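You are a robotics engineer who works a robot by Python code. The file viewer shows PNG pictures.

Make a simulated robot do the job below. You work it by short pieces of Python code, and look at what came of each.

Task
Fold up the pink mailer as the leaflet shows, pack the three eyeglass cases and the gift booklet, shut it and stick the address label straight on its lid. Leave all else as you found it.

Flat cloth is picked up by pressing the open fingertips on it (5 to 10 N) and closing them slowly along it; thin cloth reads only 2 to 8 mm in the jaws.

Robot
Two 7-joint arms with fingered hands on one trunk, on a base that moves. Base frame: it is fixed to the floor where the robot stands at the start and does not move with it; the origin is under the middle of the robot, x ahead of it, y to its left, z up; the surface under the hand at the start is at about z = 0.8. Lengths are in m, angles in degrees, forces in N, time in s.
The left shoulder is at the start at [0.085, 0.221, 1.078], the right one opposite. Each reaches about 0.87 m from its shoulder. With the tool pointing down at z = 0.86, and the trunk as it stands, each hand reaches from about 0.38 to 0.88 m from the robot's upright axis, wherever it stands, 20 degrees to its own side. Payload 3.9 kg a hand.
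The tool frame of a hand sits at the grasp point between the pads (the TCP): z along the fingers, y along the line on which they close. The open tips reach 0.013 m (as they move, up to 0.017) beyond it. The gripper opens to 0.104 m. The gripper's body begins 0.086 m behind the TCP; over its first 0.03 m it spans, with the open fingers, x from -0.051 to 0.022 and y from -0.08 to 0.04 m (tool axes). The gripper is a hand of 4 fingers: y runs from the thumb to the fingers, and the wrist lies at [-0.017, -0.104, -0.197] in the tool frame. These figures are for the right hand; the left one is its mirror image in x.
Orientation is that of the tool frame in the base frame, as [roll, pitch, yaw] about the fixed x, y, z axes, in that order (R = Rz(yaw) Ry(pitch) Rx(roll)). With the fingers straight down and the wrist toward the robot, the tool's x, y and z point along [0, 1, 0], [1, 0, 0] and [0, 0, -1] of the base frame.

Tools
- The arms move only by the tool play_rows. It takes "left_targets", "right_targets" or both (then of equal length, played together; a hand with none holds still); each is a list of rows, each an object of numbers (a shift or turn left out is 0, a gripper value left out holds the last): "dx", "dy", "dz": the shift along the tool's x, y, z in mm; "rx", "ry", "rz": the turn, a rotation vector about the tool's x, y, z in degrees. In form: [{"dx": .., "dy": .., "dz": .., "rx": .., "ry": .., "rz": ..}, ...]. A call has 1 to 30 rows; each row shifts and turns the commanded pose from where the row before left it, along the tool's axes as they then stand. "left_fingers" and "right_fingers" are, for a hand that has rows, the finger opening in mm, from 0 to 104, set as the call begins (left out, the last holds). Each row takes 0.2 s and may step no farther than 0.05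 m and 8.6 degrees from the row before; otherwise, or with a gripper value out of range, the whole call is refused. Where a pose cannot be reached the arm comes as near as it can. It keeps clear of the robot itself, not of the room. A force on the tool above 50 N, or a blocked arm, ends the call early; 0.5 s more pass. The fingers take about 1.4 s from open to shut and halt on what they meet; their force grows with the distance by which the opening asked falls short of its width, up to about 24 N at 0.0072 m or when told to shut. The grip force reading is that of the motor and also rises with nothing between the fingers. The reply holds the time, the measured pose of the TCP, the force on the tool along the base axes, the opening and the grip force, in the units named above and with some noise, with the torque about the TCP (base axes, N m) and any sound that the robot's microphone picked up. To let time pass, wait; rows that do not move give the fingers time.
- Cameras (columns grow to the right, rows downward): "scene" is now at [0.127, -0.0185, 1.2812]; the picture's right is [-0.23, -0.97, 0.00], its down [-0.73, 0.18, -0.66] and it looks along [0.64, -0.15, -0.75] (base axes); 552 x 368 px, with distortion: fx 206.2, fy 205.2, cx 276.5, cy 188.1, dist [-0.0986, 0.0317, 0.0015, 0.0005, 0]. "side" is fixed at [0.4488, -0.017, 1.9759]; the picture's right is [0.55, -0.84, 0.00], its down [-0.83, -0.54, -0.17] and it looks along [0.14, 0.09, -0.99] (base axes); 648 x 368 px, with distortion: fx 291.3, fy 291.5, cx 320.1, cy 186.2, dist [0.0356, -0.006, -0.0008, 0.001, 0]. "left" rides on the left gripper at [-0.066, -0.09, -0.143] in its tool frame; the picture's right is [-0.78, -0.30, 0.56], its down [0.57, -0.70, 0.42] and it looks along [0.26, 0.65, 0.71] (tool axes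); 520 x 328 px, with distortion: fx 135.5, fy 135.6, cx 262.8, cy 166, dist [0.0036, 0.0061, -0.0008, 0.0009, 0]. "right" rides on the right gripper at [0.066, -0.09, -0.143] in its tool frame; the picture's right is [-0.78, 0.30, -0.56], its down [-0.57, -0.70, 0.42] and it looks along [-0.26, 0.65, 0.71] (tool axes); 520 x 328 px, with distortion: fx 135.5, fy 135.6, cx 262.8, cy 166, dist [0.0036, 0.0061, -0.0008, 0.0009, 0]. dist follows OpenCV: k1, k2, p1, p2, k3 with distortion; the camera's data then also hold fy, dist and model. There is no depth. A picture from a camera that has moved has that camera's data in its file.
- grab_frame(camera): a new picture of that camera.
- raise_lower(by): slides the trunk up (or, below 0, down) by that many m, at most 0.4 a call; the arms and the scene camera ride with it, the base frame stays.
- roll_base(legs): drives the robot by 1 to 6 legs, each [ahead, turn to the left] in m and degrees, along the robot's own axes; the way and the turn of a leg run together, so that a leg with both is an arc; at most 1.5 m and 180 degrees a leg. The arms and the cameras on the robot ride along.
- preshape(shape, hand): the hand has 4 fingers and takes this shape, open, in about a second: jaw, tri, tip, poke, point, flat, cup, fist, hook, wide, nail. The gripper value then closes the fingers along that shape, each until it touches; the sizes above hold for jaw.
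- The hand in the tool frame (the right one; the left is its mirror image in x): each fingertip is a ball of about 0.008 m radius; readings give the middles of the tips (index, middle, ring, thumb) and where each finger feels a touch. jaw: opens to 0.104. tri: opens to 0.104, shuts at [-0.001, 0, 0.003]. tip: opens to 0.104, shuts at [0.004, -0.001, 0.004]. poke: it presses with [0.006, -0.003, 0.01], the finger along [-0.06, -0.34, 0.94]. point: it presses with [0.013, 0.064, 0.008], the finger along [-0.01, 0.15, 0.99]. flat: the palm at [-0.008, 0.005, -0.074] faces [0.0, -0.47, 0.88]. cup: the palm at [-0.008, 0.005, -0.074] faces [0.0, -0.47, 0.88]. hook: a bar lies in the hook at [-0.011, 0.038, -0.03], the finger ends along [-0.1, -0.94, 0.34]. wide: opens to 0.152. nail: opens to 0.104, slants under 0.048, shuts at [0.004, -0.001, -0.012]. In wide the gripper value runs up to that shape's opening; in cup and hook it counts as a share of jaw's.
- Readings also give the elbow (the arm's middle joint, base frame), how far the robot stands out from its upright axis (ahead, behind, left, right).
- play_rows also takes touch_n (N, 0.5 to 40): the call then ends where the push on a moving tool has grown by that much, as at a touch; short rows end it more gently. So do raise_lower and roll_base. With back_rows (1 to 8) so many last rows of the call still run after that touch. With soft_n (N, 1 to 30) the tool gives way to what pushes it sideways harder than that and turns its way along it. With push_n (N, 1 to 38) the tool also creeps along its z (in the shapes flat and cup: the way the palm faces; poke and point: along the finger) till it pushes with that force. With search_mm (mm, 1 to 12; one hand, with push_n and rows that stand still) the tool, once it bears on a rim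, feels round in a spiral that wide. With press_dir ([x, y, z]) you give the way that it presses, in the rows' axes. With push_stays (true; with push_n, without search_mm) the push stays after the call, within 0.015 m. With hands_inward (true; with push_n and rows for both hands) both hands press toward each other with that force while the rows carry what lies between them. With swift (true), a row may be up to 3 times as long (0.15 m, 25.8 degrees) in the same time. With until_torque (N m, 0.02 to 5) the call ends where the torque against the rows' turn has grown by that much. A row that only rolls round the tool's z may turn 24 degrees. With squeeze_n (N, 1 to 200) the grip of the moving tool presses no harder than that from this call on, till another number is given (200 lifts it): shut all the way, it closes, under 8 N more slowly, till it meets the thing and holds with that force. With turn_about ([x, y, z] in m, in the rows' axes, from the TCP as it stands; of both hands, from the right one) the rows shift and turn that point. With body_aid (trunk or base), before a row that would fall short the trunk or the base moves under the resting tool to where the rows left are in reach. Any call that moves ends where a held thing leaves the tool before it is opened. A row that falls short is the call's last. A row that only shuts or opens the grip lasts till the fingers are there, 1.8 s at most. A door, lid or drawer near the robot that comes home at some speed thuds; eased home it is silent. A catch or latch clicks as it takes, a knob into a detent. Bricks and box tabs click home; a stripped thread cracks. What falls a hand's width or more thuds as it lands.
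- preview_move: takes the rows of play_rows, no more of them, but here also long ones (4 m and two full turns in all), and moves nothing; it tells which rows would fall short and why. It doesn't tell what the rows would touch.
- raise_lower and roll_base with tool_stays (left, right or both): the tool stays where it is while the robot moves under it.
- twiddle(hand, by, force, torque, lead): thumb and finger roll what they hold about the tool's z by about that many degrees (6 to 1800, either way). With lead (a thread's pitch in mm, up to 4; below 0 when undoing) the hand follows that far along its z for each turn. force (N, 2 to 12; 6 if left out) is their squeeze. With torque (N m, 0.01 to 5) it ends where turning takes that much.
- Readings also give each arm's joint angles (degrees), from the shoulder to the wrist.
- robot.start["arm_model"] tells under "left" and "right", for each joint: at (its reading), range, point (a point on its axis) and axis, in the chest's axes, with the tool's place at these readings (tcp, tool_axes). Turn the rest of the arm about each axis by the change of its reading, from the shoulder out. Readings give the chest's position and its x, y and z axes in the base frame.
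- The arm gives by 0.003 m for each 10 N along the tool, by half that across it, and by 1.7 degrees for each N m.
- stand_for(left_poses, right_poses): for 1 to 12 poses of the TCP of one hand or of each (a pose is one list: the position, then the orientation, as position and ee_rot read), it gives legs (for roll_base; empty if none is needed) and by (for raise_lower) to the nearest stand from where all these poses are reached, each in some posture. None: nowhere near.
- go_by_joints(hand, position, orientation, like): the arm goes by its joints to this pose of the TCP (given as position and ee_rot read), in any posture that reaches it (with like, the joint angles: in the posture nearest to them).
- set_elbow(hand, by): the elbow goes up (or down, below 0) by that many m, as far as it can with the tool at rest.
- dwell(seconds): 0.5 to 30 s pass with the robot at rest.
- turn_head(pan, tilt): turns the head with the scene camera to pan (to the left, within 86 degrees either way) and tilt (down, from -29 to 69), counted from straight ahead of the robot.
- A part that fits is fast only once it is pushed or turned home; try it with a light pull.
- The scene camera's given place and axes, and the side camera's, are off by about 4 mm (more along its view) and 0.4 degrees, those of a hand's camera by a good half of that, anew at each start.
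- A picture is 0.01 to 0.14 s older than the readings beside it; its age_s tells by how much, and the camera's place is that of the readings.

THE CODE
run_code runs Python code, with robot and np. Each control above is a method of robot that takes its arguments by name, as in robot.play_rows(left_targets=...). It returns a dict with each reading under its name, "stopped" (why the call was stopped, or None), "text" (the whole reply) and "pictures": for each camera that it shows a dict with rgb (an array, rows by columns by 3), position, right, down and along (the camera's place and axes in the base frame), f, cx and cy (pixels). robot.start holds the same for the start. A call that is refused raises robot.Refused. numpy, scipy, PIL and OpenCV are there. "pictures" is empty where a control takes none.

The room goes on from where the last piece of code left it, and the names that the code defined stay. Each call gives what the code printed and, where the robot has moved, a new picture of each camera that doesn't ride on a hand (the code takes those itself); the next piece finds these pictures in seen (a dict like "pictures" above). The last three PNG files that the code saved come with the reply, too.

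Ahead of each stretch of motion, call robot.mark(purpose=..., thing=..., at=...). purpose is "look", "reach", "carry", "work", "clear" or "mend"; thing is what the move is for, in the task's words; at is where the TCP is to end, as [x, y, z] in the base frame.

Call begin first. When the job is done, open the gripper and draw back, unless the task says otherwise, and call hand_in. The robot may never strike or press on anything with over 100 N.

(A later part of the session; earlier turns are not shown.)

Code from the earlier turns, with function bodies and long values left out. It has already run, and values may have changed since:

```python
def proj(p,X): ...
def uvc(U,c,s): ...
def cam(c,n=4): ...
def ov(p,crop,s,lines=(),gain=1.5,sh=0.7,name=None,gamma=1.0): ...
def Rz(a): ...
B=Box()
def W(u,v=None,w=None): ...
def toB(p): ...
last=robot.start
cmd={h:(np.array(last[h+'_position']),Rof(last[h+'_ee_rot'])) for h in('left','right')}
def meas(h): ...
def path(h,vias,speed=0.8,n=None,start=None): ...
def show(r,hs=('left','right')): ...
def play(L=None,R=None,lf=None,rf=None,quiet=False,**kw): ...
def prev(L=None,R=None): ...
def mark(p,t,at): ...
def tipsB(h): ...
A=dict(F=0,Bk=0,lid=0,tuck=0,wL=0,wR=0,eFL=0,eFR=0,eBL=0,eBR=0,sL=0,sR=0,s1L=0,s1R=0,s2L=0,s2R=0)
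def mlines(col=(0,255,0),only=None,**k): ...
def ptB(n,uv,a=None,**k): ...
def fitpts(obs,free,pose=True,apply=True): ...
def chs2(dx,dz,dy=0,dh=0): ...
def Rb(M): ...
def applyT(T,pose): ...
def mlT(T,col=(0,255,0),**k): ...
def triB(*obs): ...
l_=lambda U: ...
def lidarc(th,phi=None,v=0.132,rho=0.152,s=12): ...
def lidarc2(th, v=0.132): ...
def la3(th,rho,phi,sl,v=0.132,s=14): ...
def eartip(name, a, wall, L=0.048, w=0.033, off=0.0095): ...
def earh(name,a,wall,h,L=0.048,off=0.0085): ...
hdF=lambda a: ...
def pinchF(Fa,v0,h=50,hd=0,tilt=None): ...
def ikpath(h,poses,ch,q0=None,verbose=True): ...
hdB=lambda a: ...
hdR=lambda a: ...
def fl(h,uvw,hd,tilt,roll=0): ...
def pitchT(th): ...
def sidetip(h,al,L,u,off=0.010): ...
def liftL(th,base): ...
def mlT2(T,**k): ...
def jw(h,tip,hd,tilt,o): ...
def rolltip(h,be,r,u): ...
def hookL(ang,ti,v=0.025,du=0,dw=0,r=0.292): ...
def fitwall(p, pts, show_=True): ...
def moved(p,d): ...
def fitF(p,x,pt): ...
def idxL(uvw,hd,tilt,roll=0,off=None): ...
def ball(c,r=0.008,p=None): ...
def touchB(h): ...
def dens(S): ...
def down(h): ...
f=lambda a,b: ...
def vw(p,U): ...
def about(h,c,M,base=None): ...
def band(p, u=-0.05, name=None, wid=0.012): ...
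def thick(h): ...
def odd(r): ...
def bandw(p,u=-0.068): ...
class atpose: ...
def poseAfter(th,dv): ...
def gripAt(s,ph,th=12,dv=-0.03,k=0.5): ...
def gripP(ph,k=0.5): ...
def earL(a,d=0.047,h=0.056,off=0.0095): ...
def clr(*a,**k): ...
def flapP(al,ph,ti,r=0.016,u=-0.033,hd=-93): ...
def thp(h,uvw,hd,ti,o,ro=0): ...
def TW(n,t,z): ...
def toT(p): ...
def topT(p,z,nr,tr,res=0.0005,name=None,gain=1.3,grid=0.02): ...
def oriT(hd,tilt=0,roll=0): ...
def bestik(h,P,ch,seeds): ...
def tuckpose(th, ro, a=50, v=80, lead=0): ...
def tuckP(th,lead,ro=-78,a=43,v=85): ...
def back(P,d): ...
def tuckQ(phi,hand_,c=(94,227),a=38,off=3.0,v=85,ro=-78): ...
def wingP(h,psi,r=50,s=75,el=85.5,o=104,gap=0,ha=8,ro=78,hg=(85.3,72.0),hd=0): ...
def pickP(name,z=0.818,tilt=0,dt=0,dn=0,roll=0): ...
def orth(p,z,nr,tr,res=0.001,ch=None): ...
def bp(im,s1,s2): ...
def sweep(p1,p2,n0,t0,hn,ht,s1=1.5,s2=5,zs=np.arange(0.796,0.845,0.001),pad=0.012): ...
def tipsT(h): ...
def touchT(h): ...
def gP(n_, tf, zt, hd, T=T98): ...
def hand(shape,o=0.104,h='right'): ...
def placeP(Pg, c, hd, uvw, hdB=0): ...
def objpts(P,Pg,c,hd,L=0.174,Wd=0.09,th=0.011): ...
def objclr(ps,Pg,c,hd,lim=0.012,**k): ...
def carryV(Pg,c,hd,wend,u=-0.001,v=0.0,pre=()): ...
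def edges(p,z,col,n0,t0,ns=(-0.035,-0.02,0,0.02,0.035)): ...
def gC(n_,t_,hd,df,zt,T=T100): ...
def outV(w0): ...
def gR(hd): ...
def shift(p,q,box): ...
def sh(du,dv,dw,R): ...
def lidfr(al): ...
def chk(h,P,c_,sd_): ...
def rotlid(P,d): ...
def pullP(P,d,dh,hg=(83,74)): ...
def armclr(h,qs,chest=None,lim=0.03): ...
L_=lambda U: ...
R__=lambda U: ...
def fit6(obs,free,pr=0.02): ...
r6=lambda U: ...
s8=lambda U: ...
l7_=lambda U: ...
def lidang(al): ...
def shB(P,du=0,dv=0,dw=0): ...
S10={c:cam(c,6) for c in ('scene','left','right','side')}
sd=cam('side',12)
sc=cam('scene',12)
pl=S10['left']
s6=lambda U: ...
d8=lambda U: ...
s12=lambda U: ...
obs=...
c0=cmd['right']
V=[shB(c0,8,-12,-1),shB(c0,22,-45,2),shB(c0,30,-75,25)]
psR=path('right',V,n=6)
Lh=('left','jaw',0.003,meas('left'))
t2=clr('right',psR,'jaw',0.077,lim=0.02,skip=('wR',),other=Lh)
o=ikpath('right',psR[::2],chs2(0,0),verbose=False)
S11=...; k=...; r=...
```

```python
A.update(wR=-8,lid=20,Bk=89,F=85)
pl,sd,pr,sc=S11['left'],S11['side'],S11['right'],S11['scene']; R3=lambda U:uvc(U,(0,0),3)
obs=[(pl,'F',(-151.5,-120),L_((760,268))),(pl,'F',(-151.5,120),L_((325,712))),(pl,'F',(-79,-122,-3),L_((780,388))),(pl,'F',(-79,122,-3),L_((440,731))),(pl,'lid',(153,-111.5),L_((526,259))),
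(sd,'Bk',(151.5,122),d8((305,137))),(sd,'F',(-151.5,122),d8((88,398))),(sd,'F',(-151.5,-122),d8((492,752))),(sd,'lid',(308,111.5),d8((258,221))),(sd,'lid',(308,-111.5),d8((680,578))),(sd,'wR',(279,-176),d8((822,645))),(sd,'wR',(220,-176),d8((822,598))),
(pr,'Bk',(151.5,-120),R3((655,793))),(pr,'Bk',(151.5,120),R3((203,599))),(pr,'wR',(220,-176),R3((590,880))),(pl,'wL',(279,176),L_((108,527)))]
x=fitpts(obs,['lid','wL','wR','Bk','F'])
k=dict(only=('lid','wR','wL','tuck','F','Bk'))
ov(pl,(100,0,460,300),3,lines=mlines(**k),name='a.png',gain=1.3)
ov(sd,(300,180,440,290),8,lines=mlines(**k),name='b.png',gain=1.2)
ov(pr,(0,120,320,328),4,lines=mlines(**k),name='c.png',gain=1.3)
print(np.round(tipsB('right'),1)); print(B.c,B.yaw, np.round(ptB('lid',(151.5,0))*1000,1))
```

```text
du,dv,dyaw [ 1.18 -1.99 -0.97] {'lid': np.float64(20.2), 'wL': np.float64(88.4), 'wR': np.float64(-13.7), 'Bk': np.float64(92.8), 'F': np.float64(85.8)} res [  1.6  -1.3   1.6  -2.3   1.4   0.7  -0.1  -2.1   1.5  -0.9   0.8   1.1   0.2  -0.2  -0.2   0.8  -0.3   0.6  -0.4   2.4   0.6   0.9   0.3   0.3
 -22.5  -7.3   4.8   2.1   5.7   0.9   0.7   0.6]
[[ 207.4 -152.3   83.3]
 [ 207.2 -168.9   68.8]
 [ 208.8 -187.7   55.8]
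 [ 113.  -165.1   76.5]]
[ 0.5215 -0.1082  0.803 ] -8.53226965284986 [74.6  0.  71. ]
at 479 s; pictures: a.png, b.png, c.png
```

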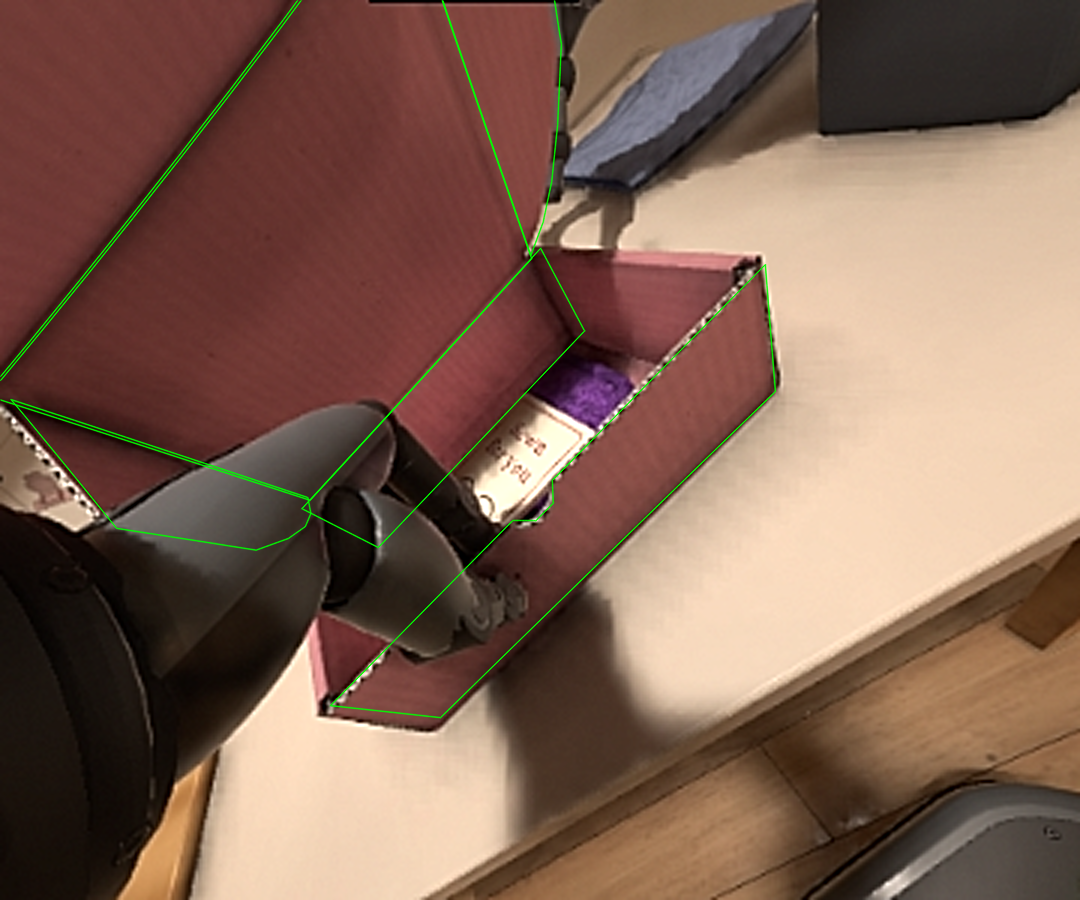

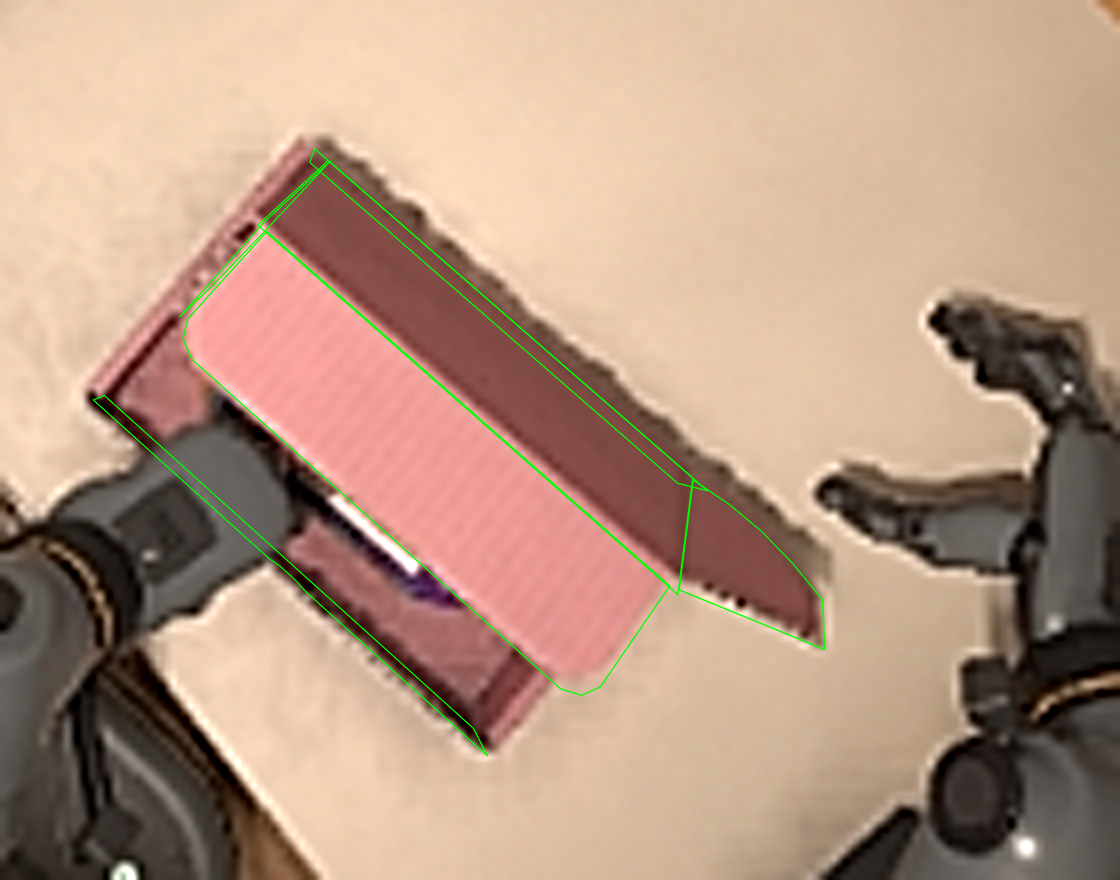

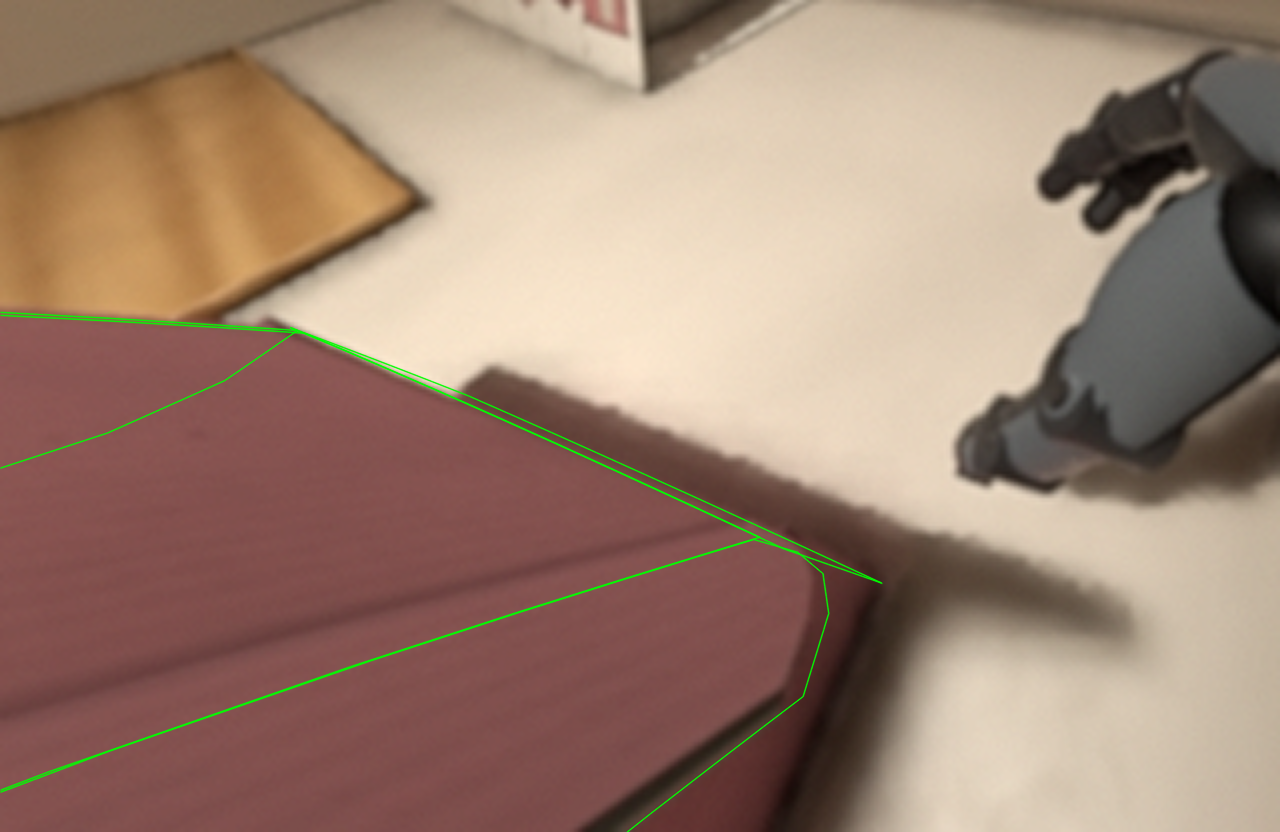

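```python
obs[12]=(pr,'Bk',(79,-123,-3),R3((655,793)))
x=fitpts(obs,['lid','wL','wR','Bk','F'])
hg=ptB('lid',(151.5,0))*1000; el=A['Bk']+A['lid']; print(hg,el)
psis=[-12,-10,2,18,34,50,66,82,98,113,126,137,143]
gaps=[22,8,0,0,0,0,0,0,0,0,0,0,0]
rs=[54,52,52,52,52,52,51,50,49,48,47,46,46];ss=[50,64,66,66,66,67,69,71,74,76,78,80,81]
ros=[46,50,53,55,56,57,57,57,56,56,55,54,54];os_=[66,57]+[56]*11; has=[6,13,18,22,24,25,25,25,25,25,25,25,25]
dl=[0,0,0.5,1,2,2,1.5,1,0,-1,-2,-3,-3]
psG=[wingP('right',p,r=r_,s=s_,el=el+d_,o=o_,gap=g_,ro=ro_,ha=h_,hg=(hg[0]+1,hg[2]+1)) for p,r_,s_,g_,ro_,o_,h_,d_ in zip(psis,rs,ss,gaps,ros,os_,has,dl)]
c0=cmd['right']
psG=path('right',[psG[0]],n=2)[:-1]+psG
print(np.round(toB(c0[0])*1000),[np.round(toB(p[0])*1000).tolist() for p in psG])
Lh=('left','jaw',0.003,meas('left'))
t1=clr('right',psG,'jaw',0.056,angs=[{'wR':max(p,A['wR'])} for p in [-13]+psis],lim=0.015,other=Lh)
r=prev(R=psG); o=ikpath('right',psG[::2],chs2(0,0),verbose=False); armclr('right',[x[0] for x in o])
```

```text
du,dv,dyaw [-2.42  3.31  0.77] {'lid': np.float64(21.5), 'wL': np.float64(91.7), 'wR': np.float64(-9.9), 'Bk': np.float64(90.9), 'F': np.float64(87.2)} res [-0.8  0.2  0.6  0.5  0.7  2.  -0.3  1.2 -0.4  0.7 -0.4  0.6 -0.6 -0.1 -0.5  0.1 -1.1 -0.1 -0.6  0.9 -0.3  0.3 -0.7 -0.2  1.9 -0.9  1.7  2.3  0.7
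  0.1 -0.4 -0.3]
[76.9674  0.     71.1111] 112.35769345517474
[ 163. -170.   79.] [[151.0, -165.0, 110.0], [139.0, -159.0, 140.0], [114.0, -161.0, 151.0], [94.0, -165.0, 148.0], [79.0, -166.0, 145.0], [64.0, -162.0, 139.0], [52.0, -154.0, 136.0], [43.0, -143.0, 134.0], [38.0, -130.0, 134.0], [36.0, -116.0, 138.0], [38.0, -104.0, 142.0], [42.0, -94.0, 146.0], [47.0, -86.0, 151.0], [50.0, -82.0, 153.0]]
    right ('thumb', 'wR') ((2, -2), '..', (3, -7), '..', (13, -3))
    right ('index', 'lid') [(9, 13)]
    right ('index', 'wR') [(9, 14)]
every row is in reach
right fingertips at the last pose, as now bent (base frame): [[0.597, -0.189, 0.983], [0.603, -0.203, 0.967], [0.608, -0.219, 0.951], [0.515, -0.185, 0.936]]
   arm right clear
at 479 s; pictures: scene, side
```

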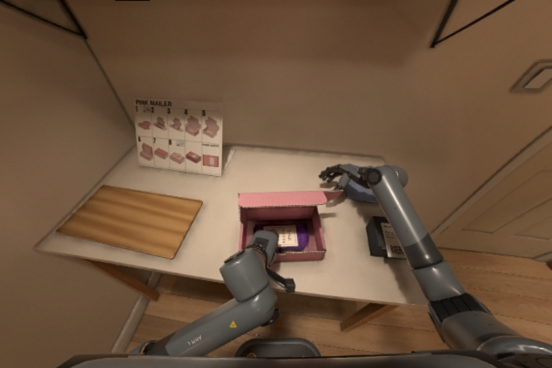

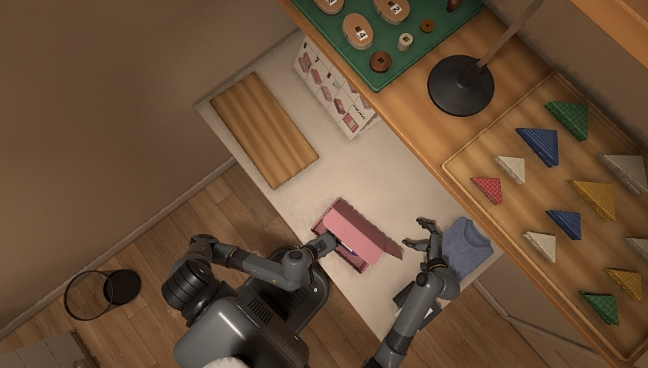

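```python
import inspect
print(A, B.c, B.yaw)
for P in psG: 
    print(np.round(toB(P[0]),1))
```

```text
{'F': 87.20876461559928, 'Bk': 90.87550434387866, 'lid': 21.482189111296073, 'tuck': 44, 'wL': 91.72555549532493, 'wR': -9.905940019393382, 'eFL': 90, 'eFR': 90, 'eBL': 90, 'eBR': 90, 'sL': 90, 'sR': 90, 's1L': 88, 's1R': 85, 's2L': 92, 's2R': 95} [ 0.5196 -0.1046  0.803 ] -7.761450140072207
[ 0.2 -0.2  0.1]
[ 0.1 -0.2  0.1]
[ 0.1 -0.2  0.2]
[ 0.1 -0.2  0.1]
[ 0.1 -0.2  0.1]
[ 0.1 -0.2  0.1]
[ 0.1 -0.2  0.1]
[ 0.  -0.1  0.1]
[ 0.  -0.1  0.1]
[ 0.  -0.1  0.1]
[ 0.  -0.1  0.1]
[ 0.  -0.1  0.1]
[ 0.  -0.1  0.2]
[ 0.  -0.1  0.2]
at 479 s; pictures: none, as the robot has not moved
```

```python
for P in psG: print(np.round(toB(P[0])*1000,1), np.round(P[1][:,2]@Rz(B.yaw),2), np.round(P[1][:,1]@Rz(B.yaw),2))
sc=cam('scene');sd=cam('side');rr=cam('right')
def cropat(p,pts,m=15):
    uv=proj(p,np.array(pts)); return (uv[:,0].min()-m,uv[:,1].min()-m,uv[:,0].max()+m,uv[:,1].max()+m)
box8=W(np.array([[u,v,w] for u in(-.1,.2) for v in(-.22,.16) for w in(0,.24)]))
ov(sc,cropat(sc,box8),5,mlines(only=['lid','tuck','wL','wR','F']),gain=1.2,name='a.png')
ov(sd,cropat(sd,box8),6,mlines(only=['lid','tuck','wL','wR','F']),gain=1.2,name='b.png')
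ov(rr,(0,0,520,328),2,mlines(only=['lid','tuck','wL','wR','F']),gain=1.2,name='c.png')
show(dict(last,stopped=None,text=''))
```

```text
[ 150.9 -164.5  109.6] [ 0.03  0.69 -0.72] [1.   0.01 0.05]
[ 138.9 -159.1  140.2] [ 0.07  0.72 -0.69] [ 0.99 -0.    0.1 ]
[ 113.6 -161.1  150.9] [ 0.14  0.77 -0.63] [ 0.97 -0.    0.22]
[  93.7 -165.4  148.4] [ 0.19  0.8  -0.57] [ 0.95 -0.    0.31]
[  78.7 -165.7  144.7] [ 0.21  0.82 -0.53] [ 0.93 -0.    0.37]
[  64.2 -161.9  139.3] [ 0.23  0.83 -0.51] [ 0.91 -0.    0.41]
[  52.1 -154.3  135.6] [ 0.23  0.84 -0.49] [0.91 0.   0.42]
[  43.3 -143.1  134.2] [ 0.23  0.84 -0.49] [0.91 0.   0.42]
[  37.8 -130.   134.4] [ 0.23  0.84 -0.49] [0.91 0.   0.42]
[  35.8 -116.2  137.8] [ 0.24  0.83 -0.51] [0.91 0.   0.42]
[  37.7 -103.6  141.6] [ 0.24  0.83 -0.51] [0.91 0.   0.42]
[ 41.8 -93.6 146.2] [ 0.24  0.82 -0.52] [0.91 0.   0.42]
[ 47.1 -86.3 151. ] [ 0.25  0.81 -0.53] [0.91 0.   0.42]
[ 49.6 -82.4 153. ] [ 0.25  0.81 -0.53] [0.91 0.   0.42]
t 479.0 stopped None
  left B [-79.1  34.8  51.4] err [ 0.4 -0.5 -0.6] ang 0.9 F [ 1.4  1.9 14.4] M [-0.02 -0.    0.22] w 0.0 gf 23.6 q [ -2.  27. -59. 132. -20. -80.  50.]
  right B [ 161.3 -170.4   78.9] err [-1.5 -0.5 -0.1] ang 0.3 F [0.4 0.5 1. ] M [ 0.01 -0.03 -0.02] w 0.079 gf 0.0 q [ 16.  30.  -9.  97.  59. -59.  24.]
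  >
at 479 s; pictures: a.png, b.png, c.png
```

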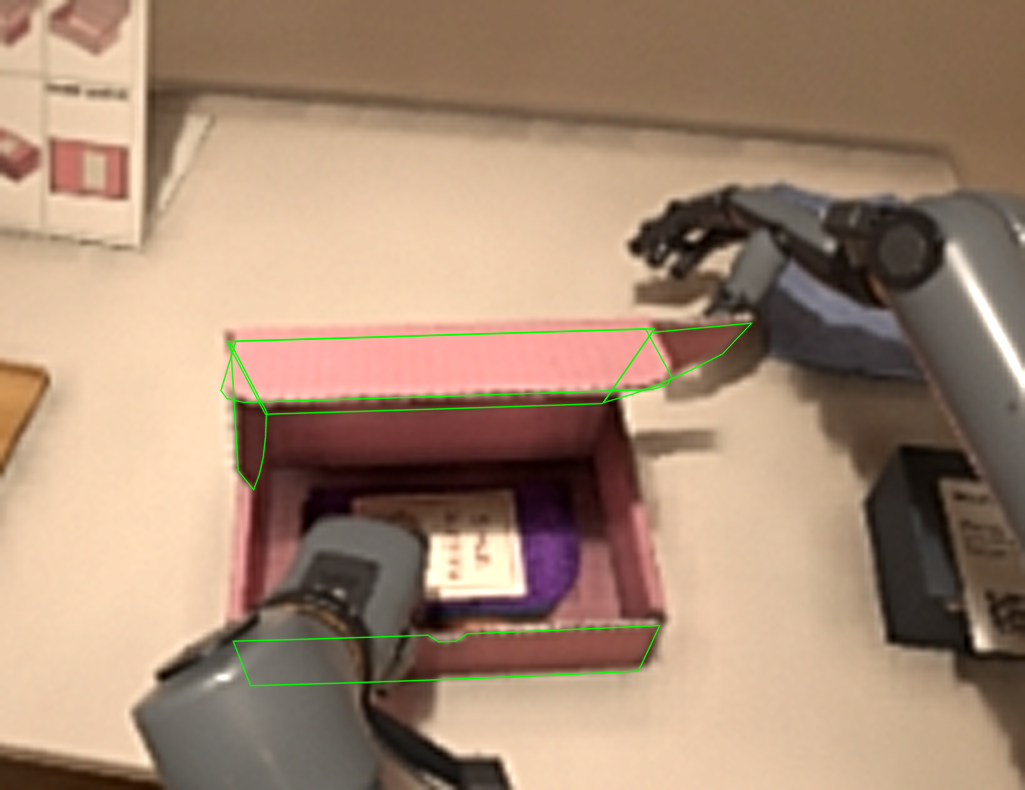

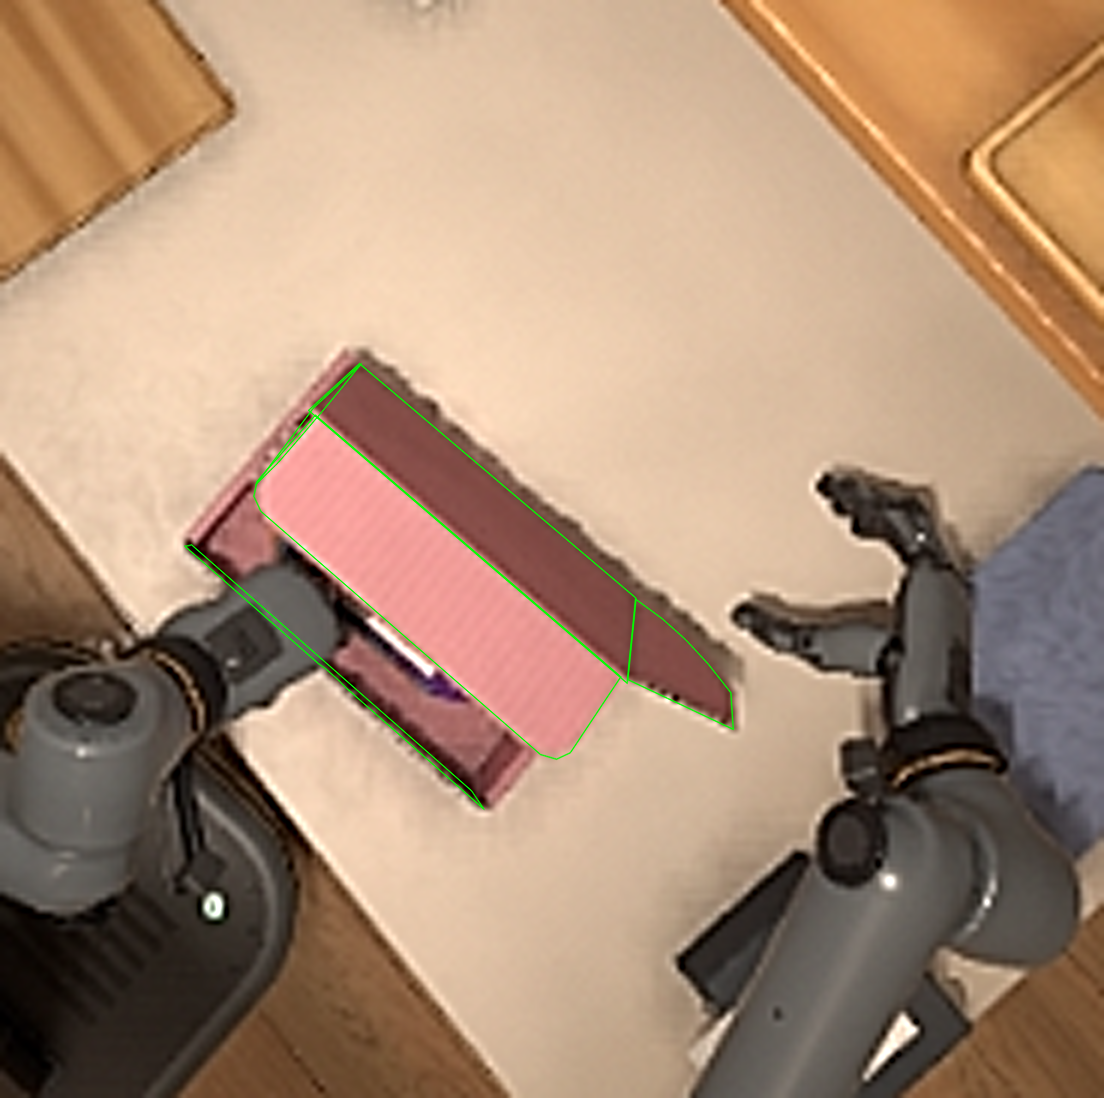

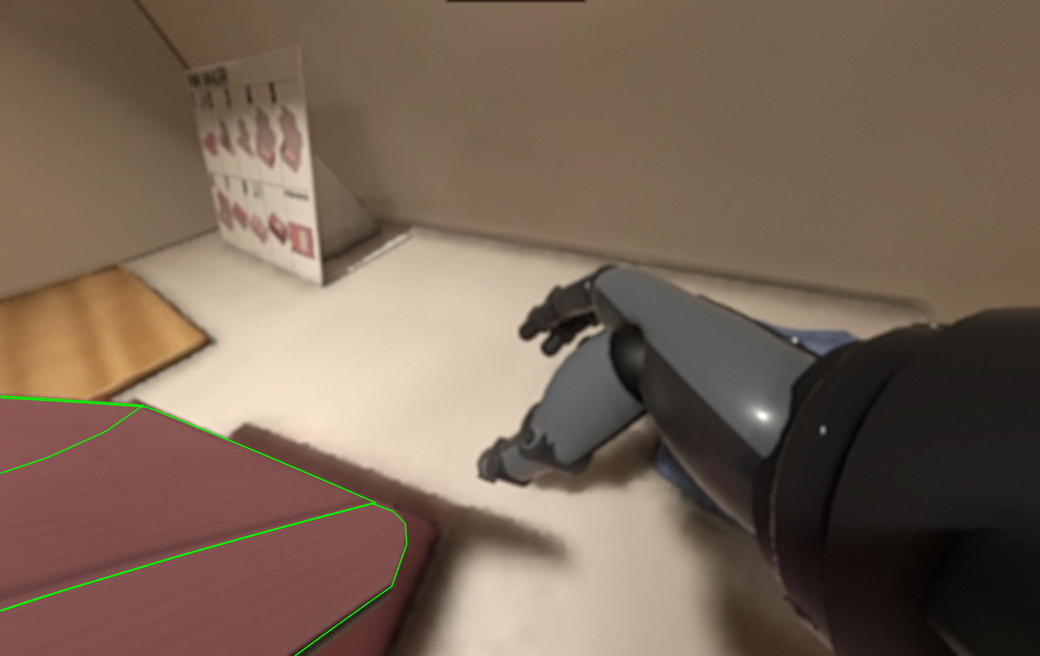

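```python
mark('mend','right wing of the lid',psG[-1][0])
r=play(R=psG,rf=56)
print(np.round(tipsB('right'),1)); print(last['right_finger_touches'] if 'right_finger_touches' in last else [k for k in last if 'touch' in k])
sc=cam('scene');sd=cam('side');rr=cam('right')
ov(sc,cropat(sc,box8),5,mlines(only=['lid','tuck','wL','wR','F'],wR=143),gain=1.2,name='a.png')
ov(sd,cropat(sd,box8),6,mlines(only=['lid','tuck','wL','wR','F'],wR=143),gain=1.2,name='b.png')
ov(rr,(0,0,520,328),2,mlines(only=['lid','tuck','wL','wR','F'],wR=143),gain=1.2,name='c.png')
```

```text
t 482.3 stopped None
  left B [-80.3  33.5  49.7] err [-0.8 -1.8 -2.3] ang 0.8 F [-1.8  2.3 12.8] M [-0.04 -0.02  0.2 ] w 0.0 gf 23.9 q [ -2.  27. -59. 132. -20. -80.  50.]
  right B [ 46.5 -83.6 154.8] err [-3.1 -1.2  1.8] ang 0.1 F [-0.9 -1.  -1.1] M [-0.    0.03  0.02] w 0.0564 gf 0.0 q [-12.  17.  -8. 129.  58. -43.  10.]
  > left_still pressing with: 14
  > left_touch: [[-0.0081, 0.0007, 0.0043], [0.01, -0.0029, 0.0031], [0.0279, -0.0066, -0.0013], [0.0011, -0.0034, 0.0025]]
  > right_touch: [-, -, -, [0.0031, -0.0329, 0.0077]]
  > right joints allow a turn about the tool's z of: [60.0, -200.0]
[[  77.1  -75.5  176.2]
 [  83.7  -86.7  159.8]
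 [  90.5 -102.8  145.4]
 [  13.5  -80.2  137.9]]
['left_touch', 'right_touch']
at 482 s; pictures: scene, side, a.png, b.png, c.png
```

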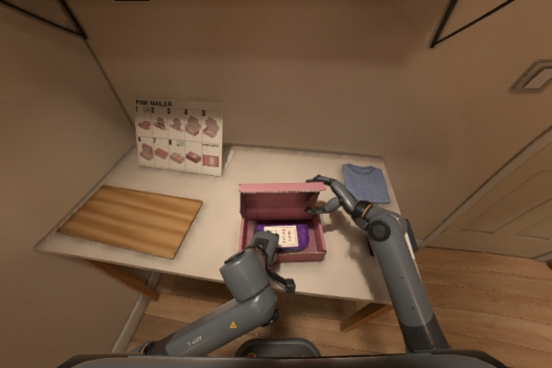

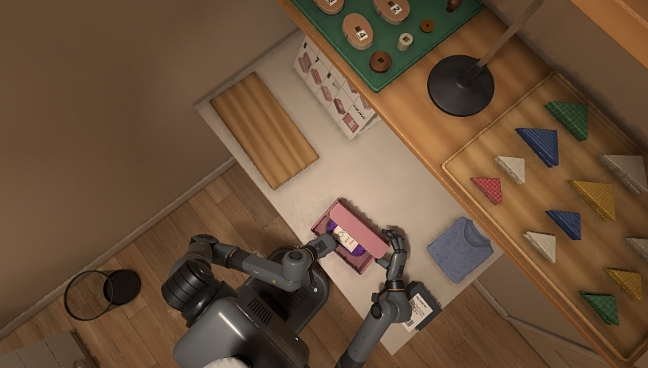

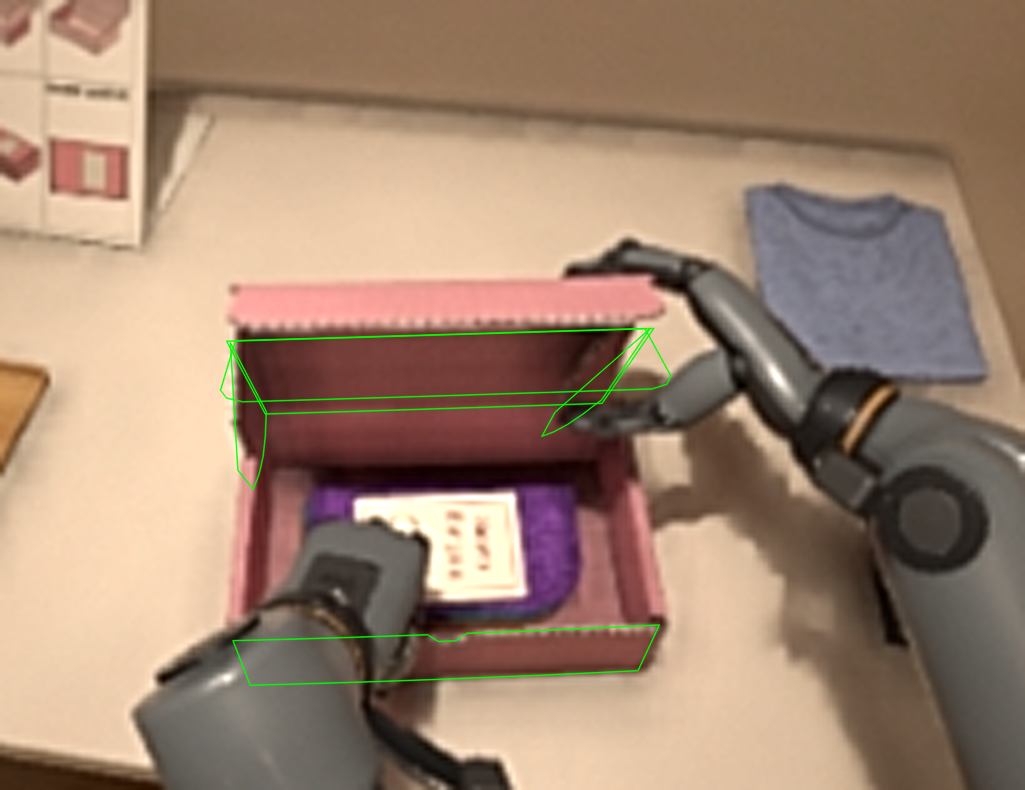

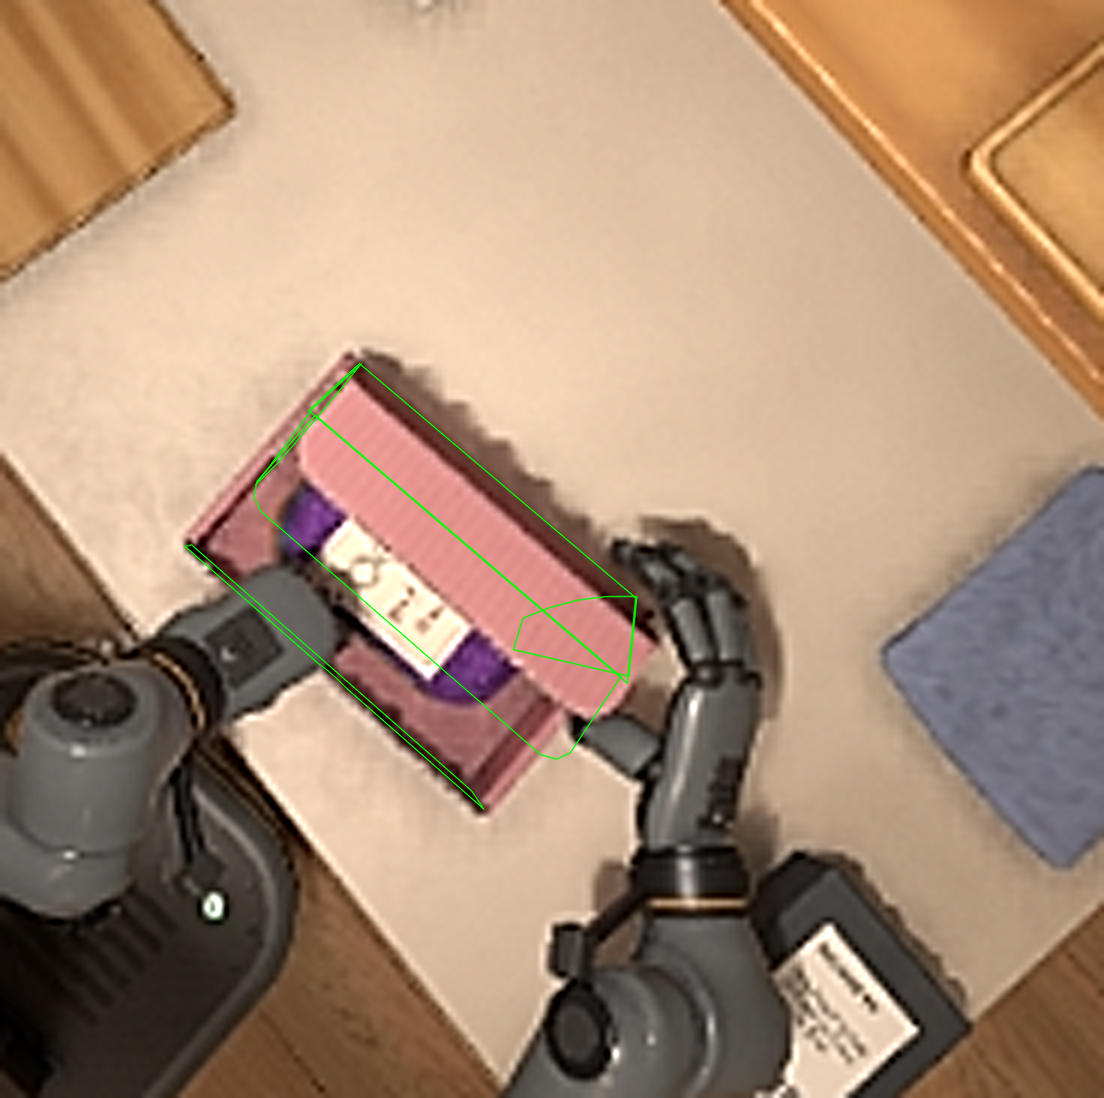

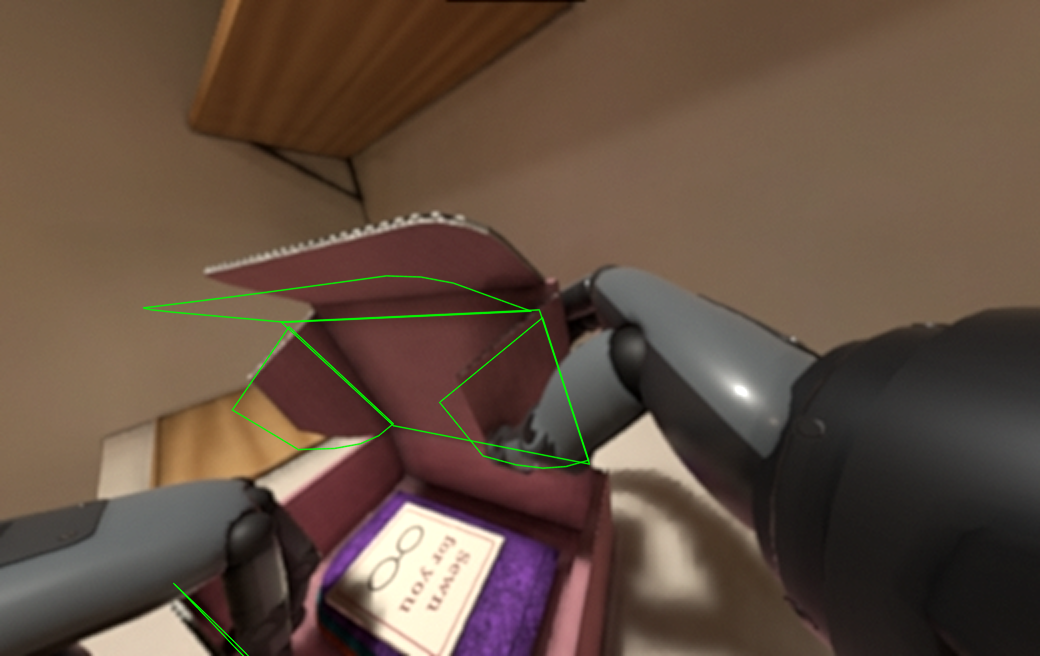

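```python
for lid_,wr_ in((10,125),):
    ov(sc,(280,170,350,230),14,mlines(only=['lid','tuck','wL','wR','F'],wR=wr_,lid=lid_),gain=1.9,name='a.png')
    ov(sd,cropat(sd,box8),6,mlines(only=['lid','tuck','wL','wR','F'],wR=wr_,lid=lid_),gain=1.2,name='b.png')
    ov(rr,(100,90,320,260),5,mlines(only=['lid','tuck','wL','wR','F'],wR=wr_,lid=lid_),gain=2.0,name='c.png')
p,R=meas('right'); print(np.round(toB(p+R@np.array([0.0031,-0.0329,0.0077]))*1000,1))
```

```text
[ 17.6 -75.5 139. ]
at 482 s; pictures: a.png, b.png, c.png
```

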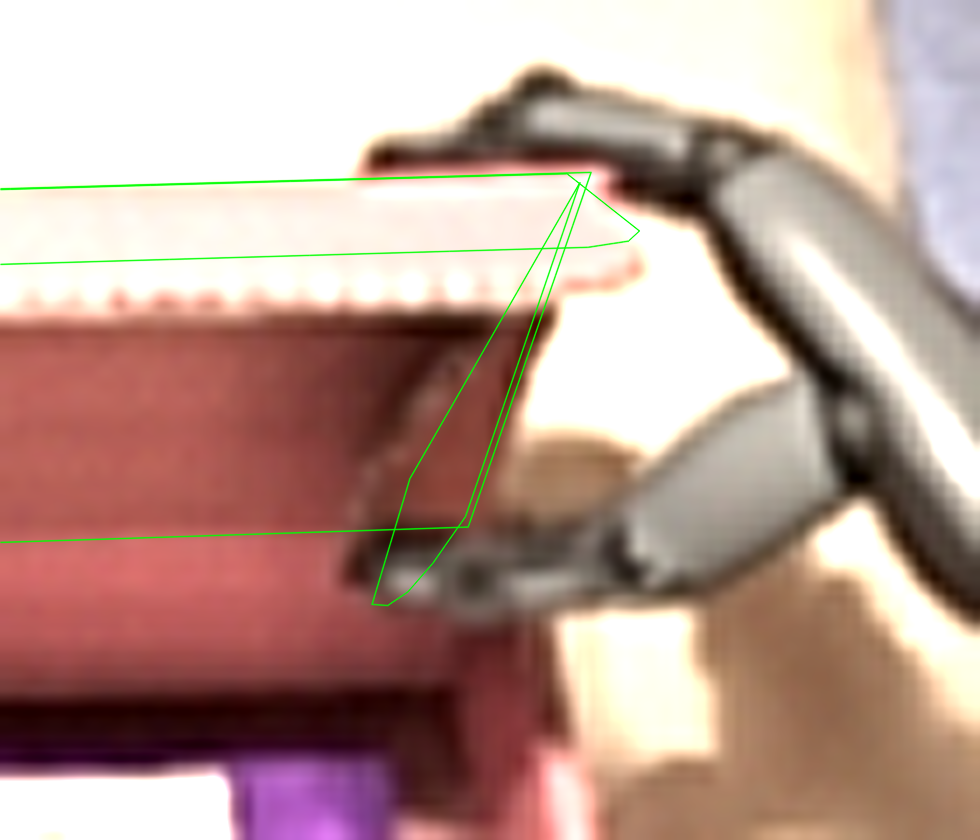

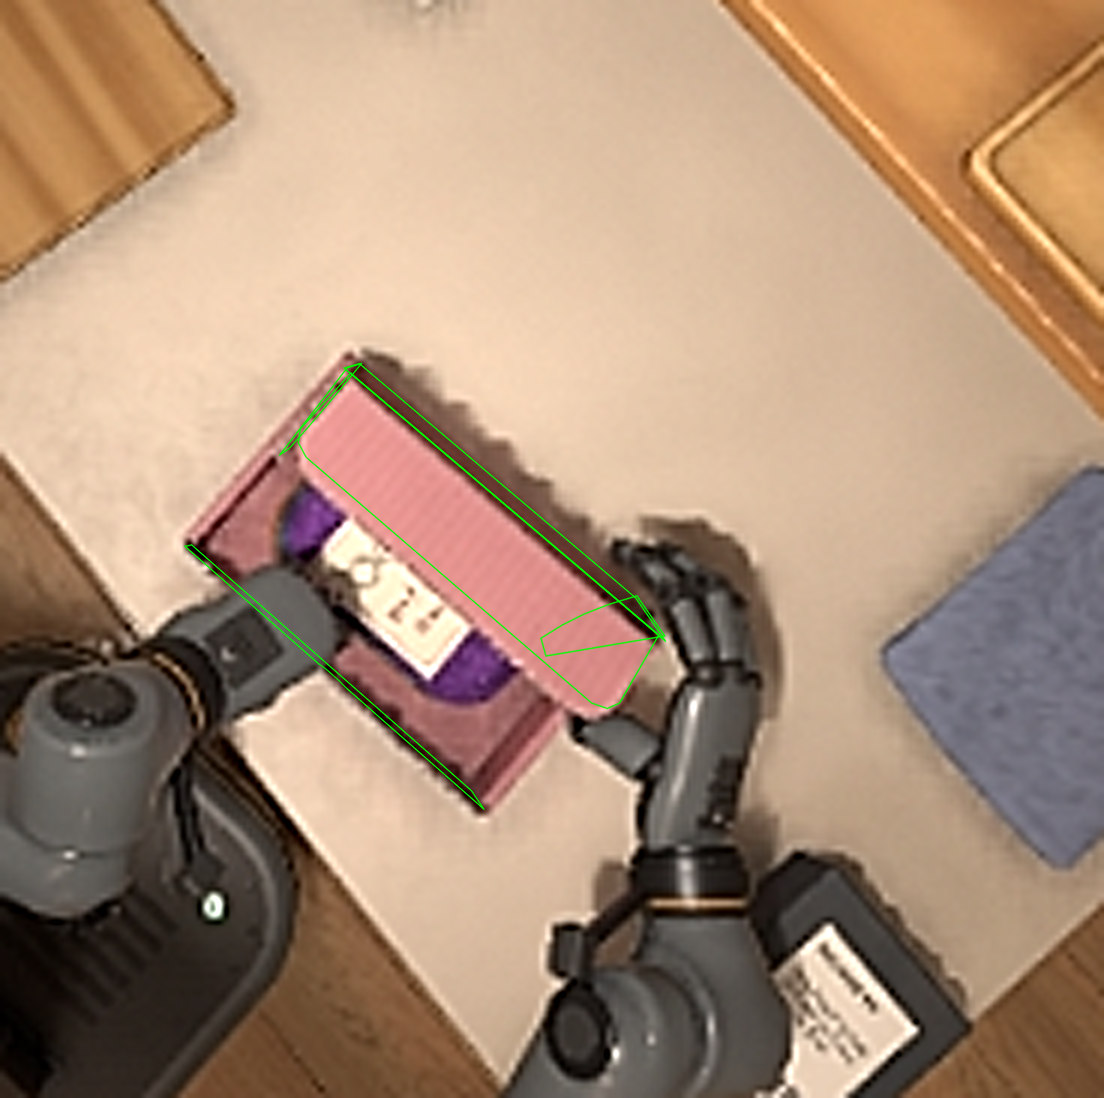

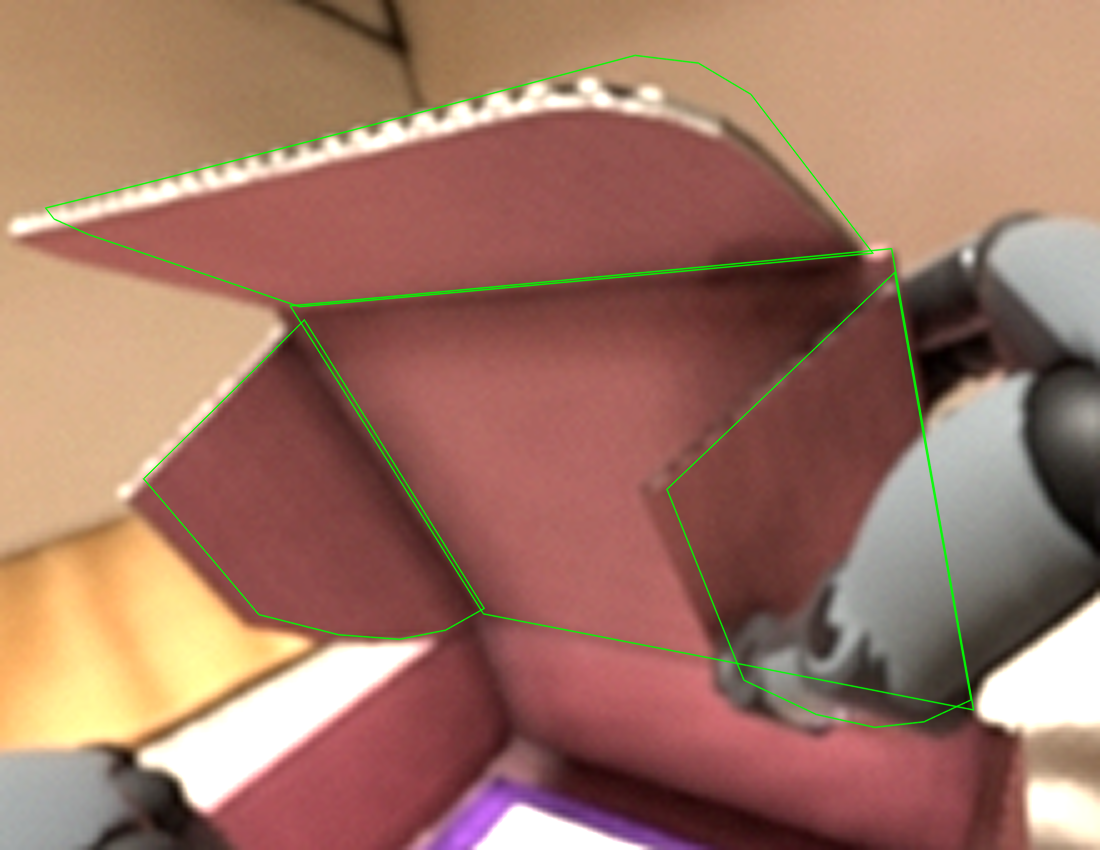

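```python
e_,n_=lidfr(68)
P0=cmd['right']
d=-7*n_+np.array([0,9,0])
ps=[shB(P0,*(d*k/4)) for k in range(1,5)]; ps+= [ps[-1]]*6
mark('mend','right wing of the lid',ps[-1][0])
r=play(R=ps,rf=0,squeeze_n=12)
print(np.round(tipsB('right'),1))
sc=cam('scene');sd=cam('side');rr=cam('right')
ov(sc,cropat(sc,box8),5,mlines(only=['lid','tuck','wL','wR','F'],wR=175),gain=1.3,name='a.png')
ov(sd,cropat(sd,box8),6,mlines(only=['lid','tuck','wL','wR','F'],wR=175),gain=1.2,name='b.png')
ov(rr,(100,90,320,260),5,mlines(only=['lid','tuck','wL','wR','F'],wR=175),gain=2.0,name='c.png')
```

```text
t 485.0 stopped None
  left B [-80.3  33.5  49.6] err [-0.8 -1.8 -2.4] ang 0.8 F [-1.   3.  13.8] M [-0.01 -0.04  0.16] w 0.0 gf 24.5 q [ -2.  27. -59. 132. -20. -80.  50.]
  right B [ 42.6 -73.7 152.3] err [-0.6 -0.3  1.9] ang 0.3 F [0.1 1.2 1.4] M [ 0.02 -0.03 -0.04] w 0.0135 gf 8.8 q [-13.  16. -10. 130.  56. -43.  10.]
  > left_mean force: [-0.83, 2.78, 13.2]
  > left_still pressing with: 14
  > left_touch: [[-0.0083, 0.0005, 0.0051], [0.0095, -0.0029, 0.0039], [0.0276, -0.0075, -0.0014], [0.0017, -0.0043, 0.0018]]
  > right_mean force: [0.35, 0.0, 0.27]
  > right_touch: [[0.0073, -0.0004, 0.003], [-0.0106, -0.0001, 0.0027], -, [0.0018, -0.0128, 0.0029]]
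  > right joints allow a turn about the tool's z of: [50.0, -200.0]
[[ 46.3 -67.8 158.5]
 [ 52.7 -77.2 145.2]
 [ 63.8 -91.3 135.6]
 [ 24.9 -72.8 142.3]]
at 485 s; pictures: scene, side, a.png, b.png, c.png
```

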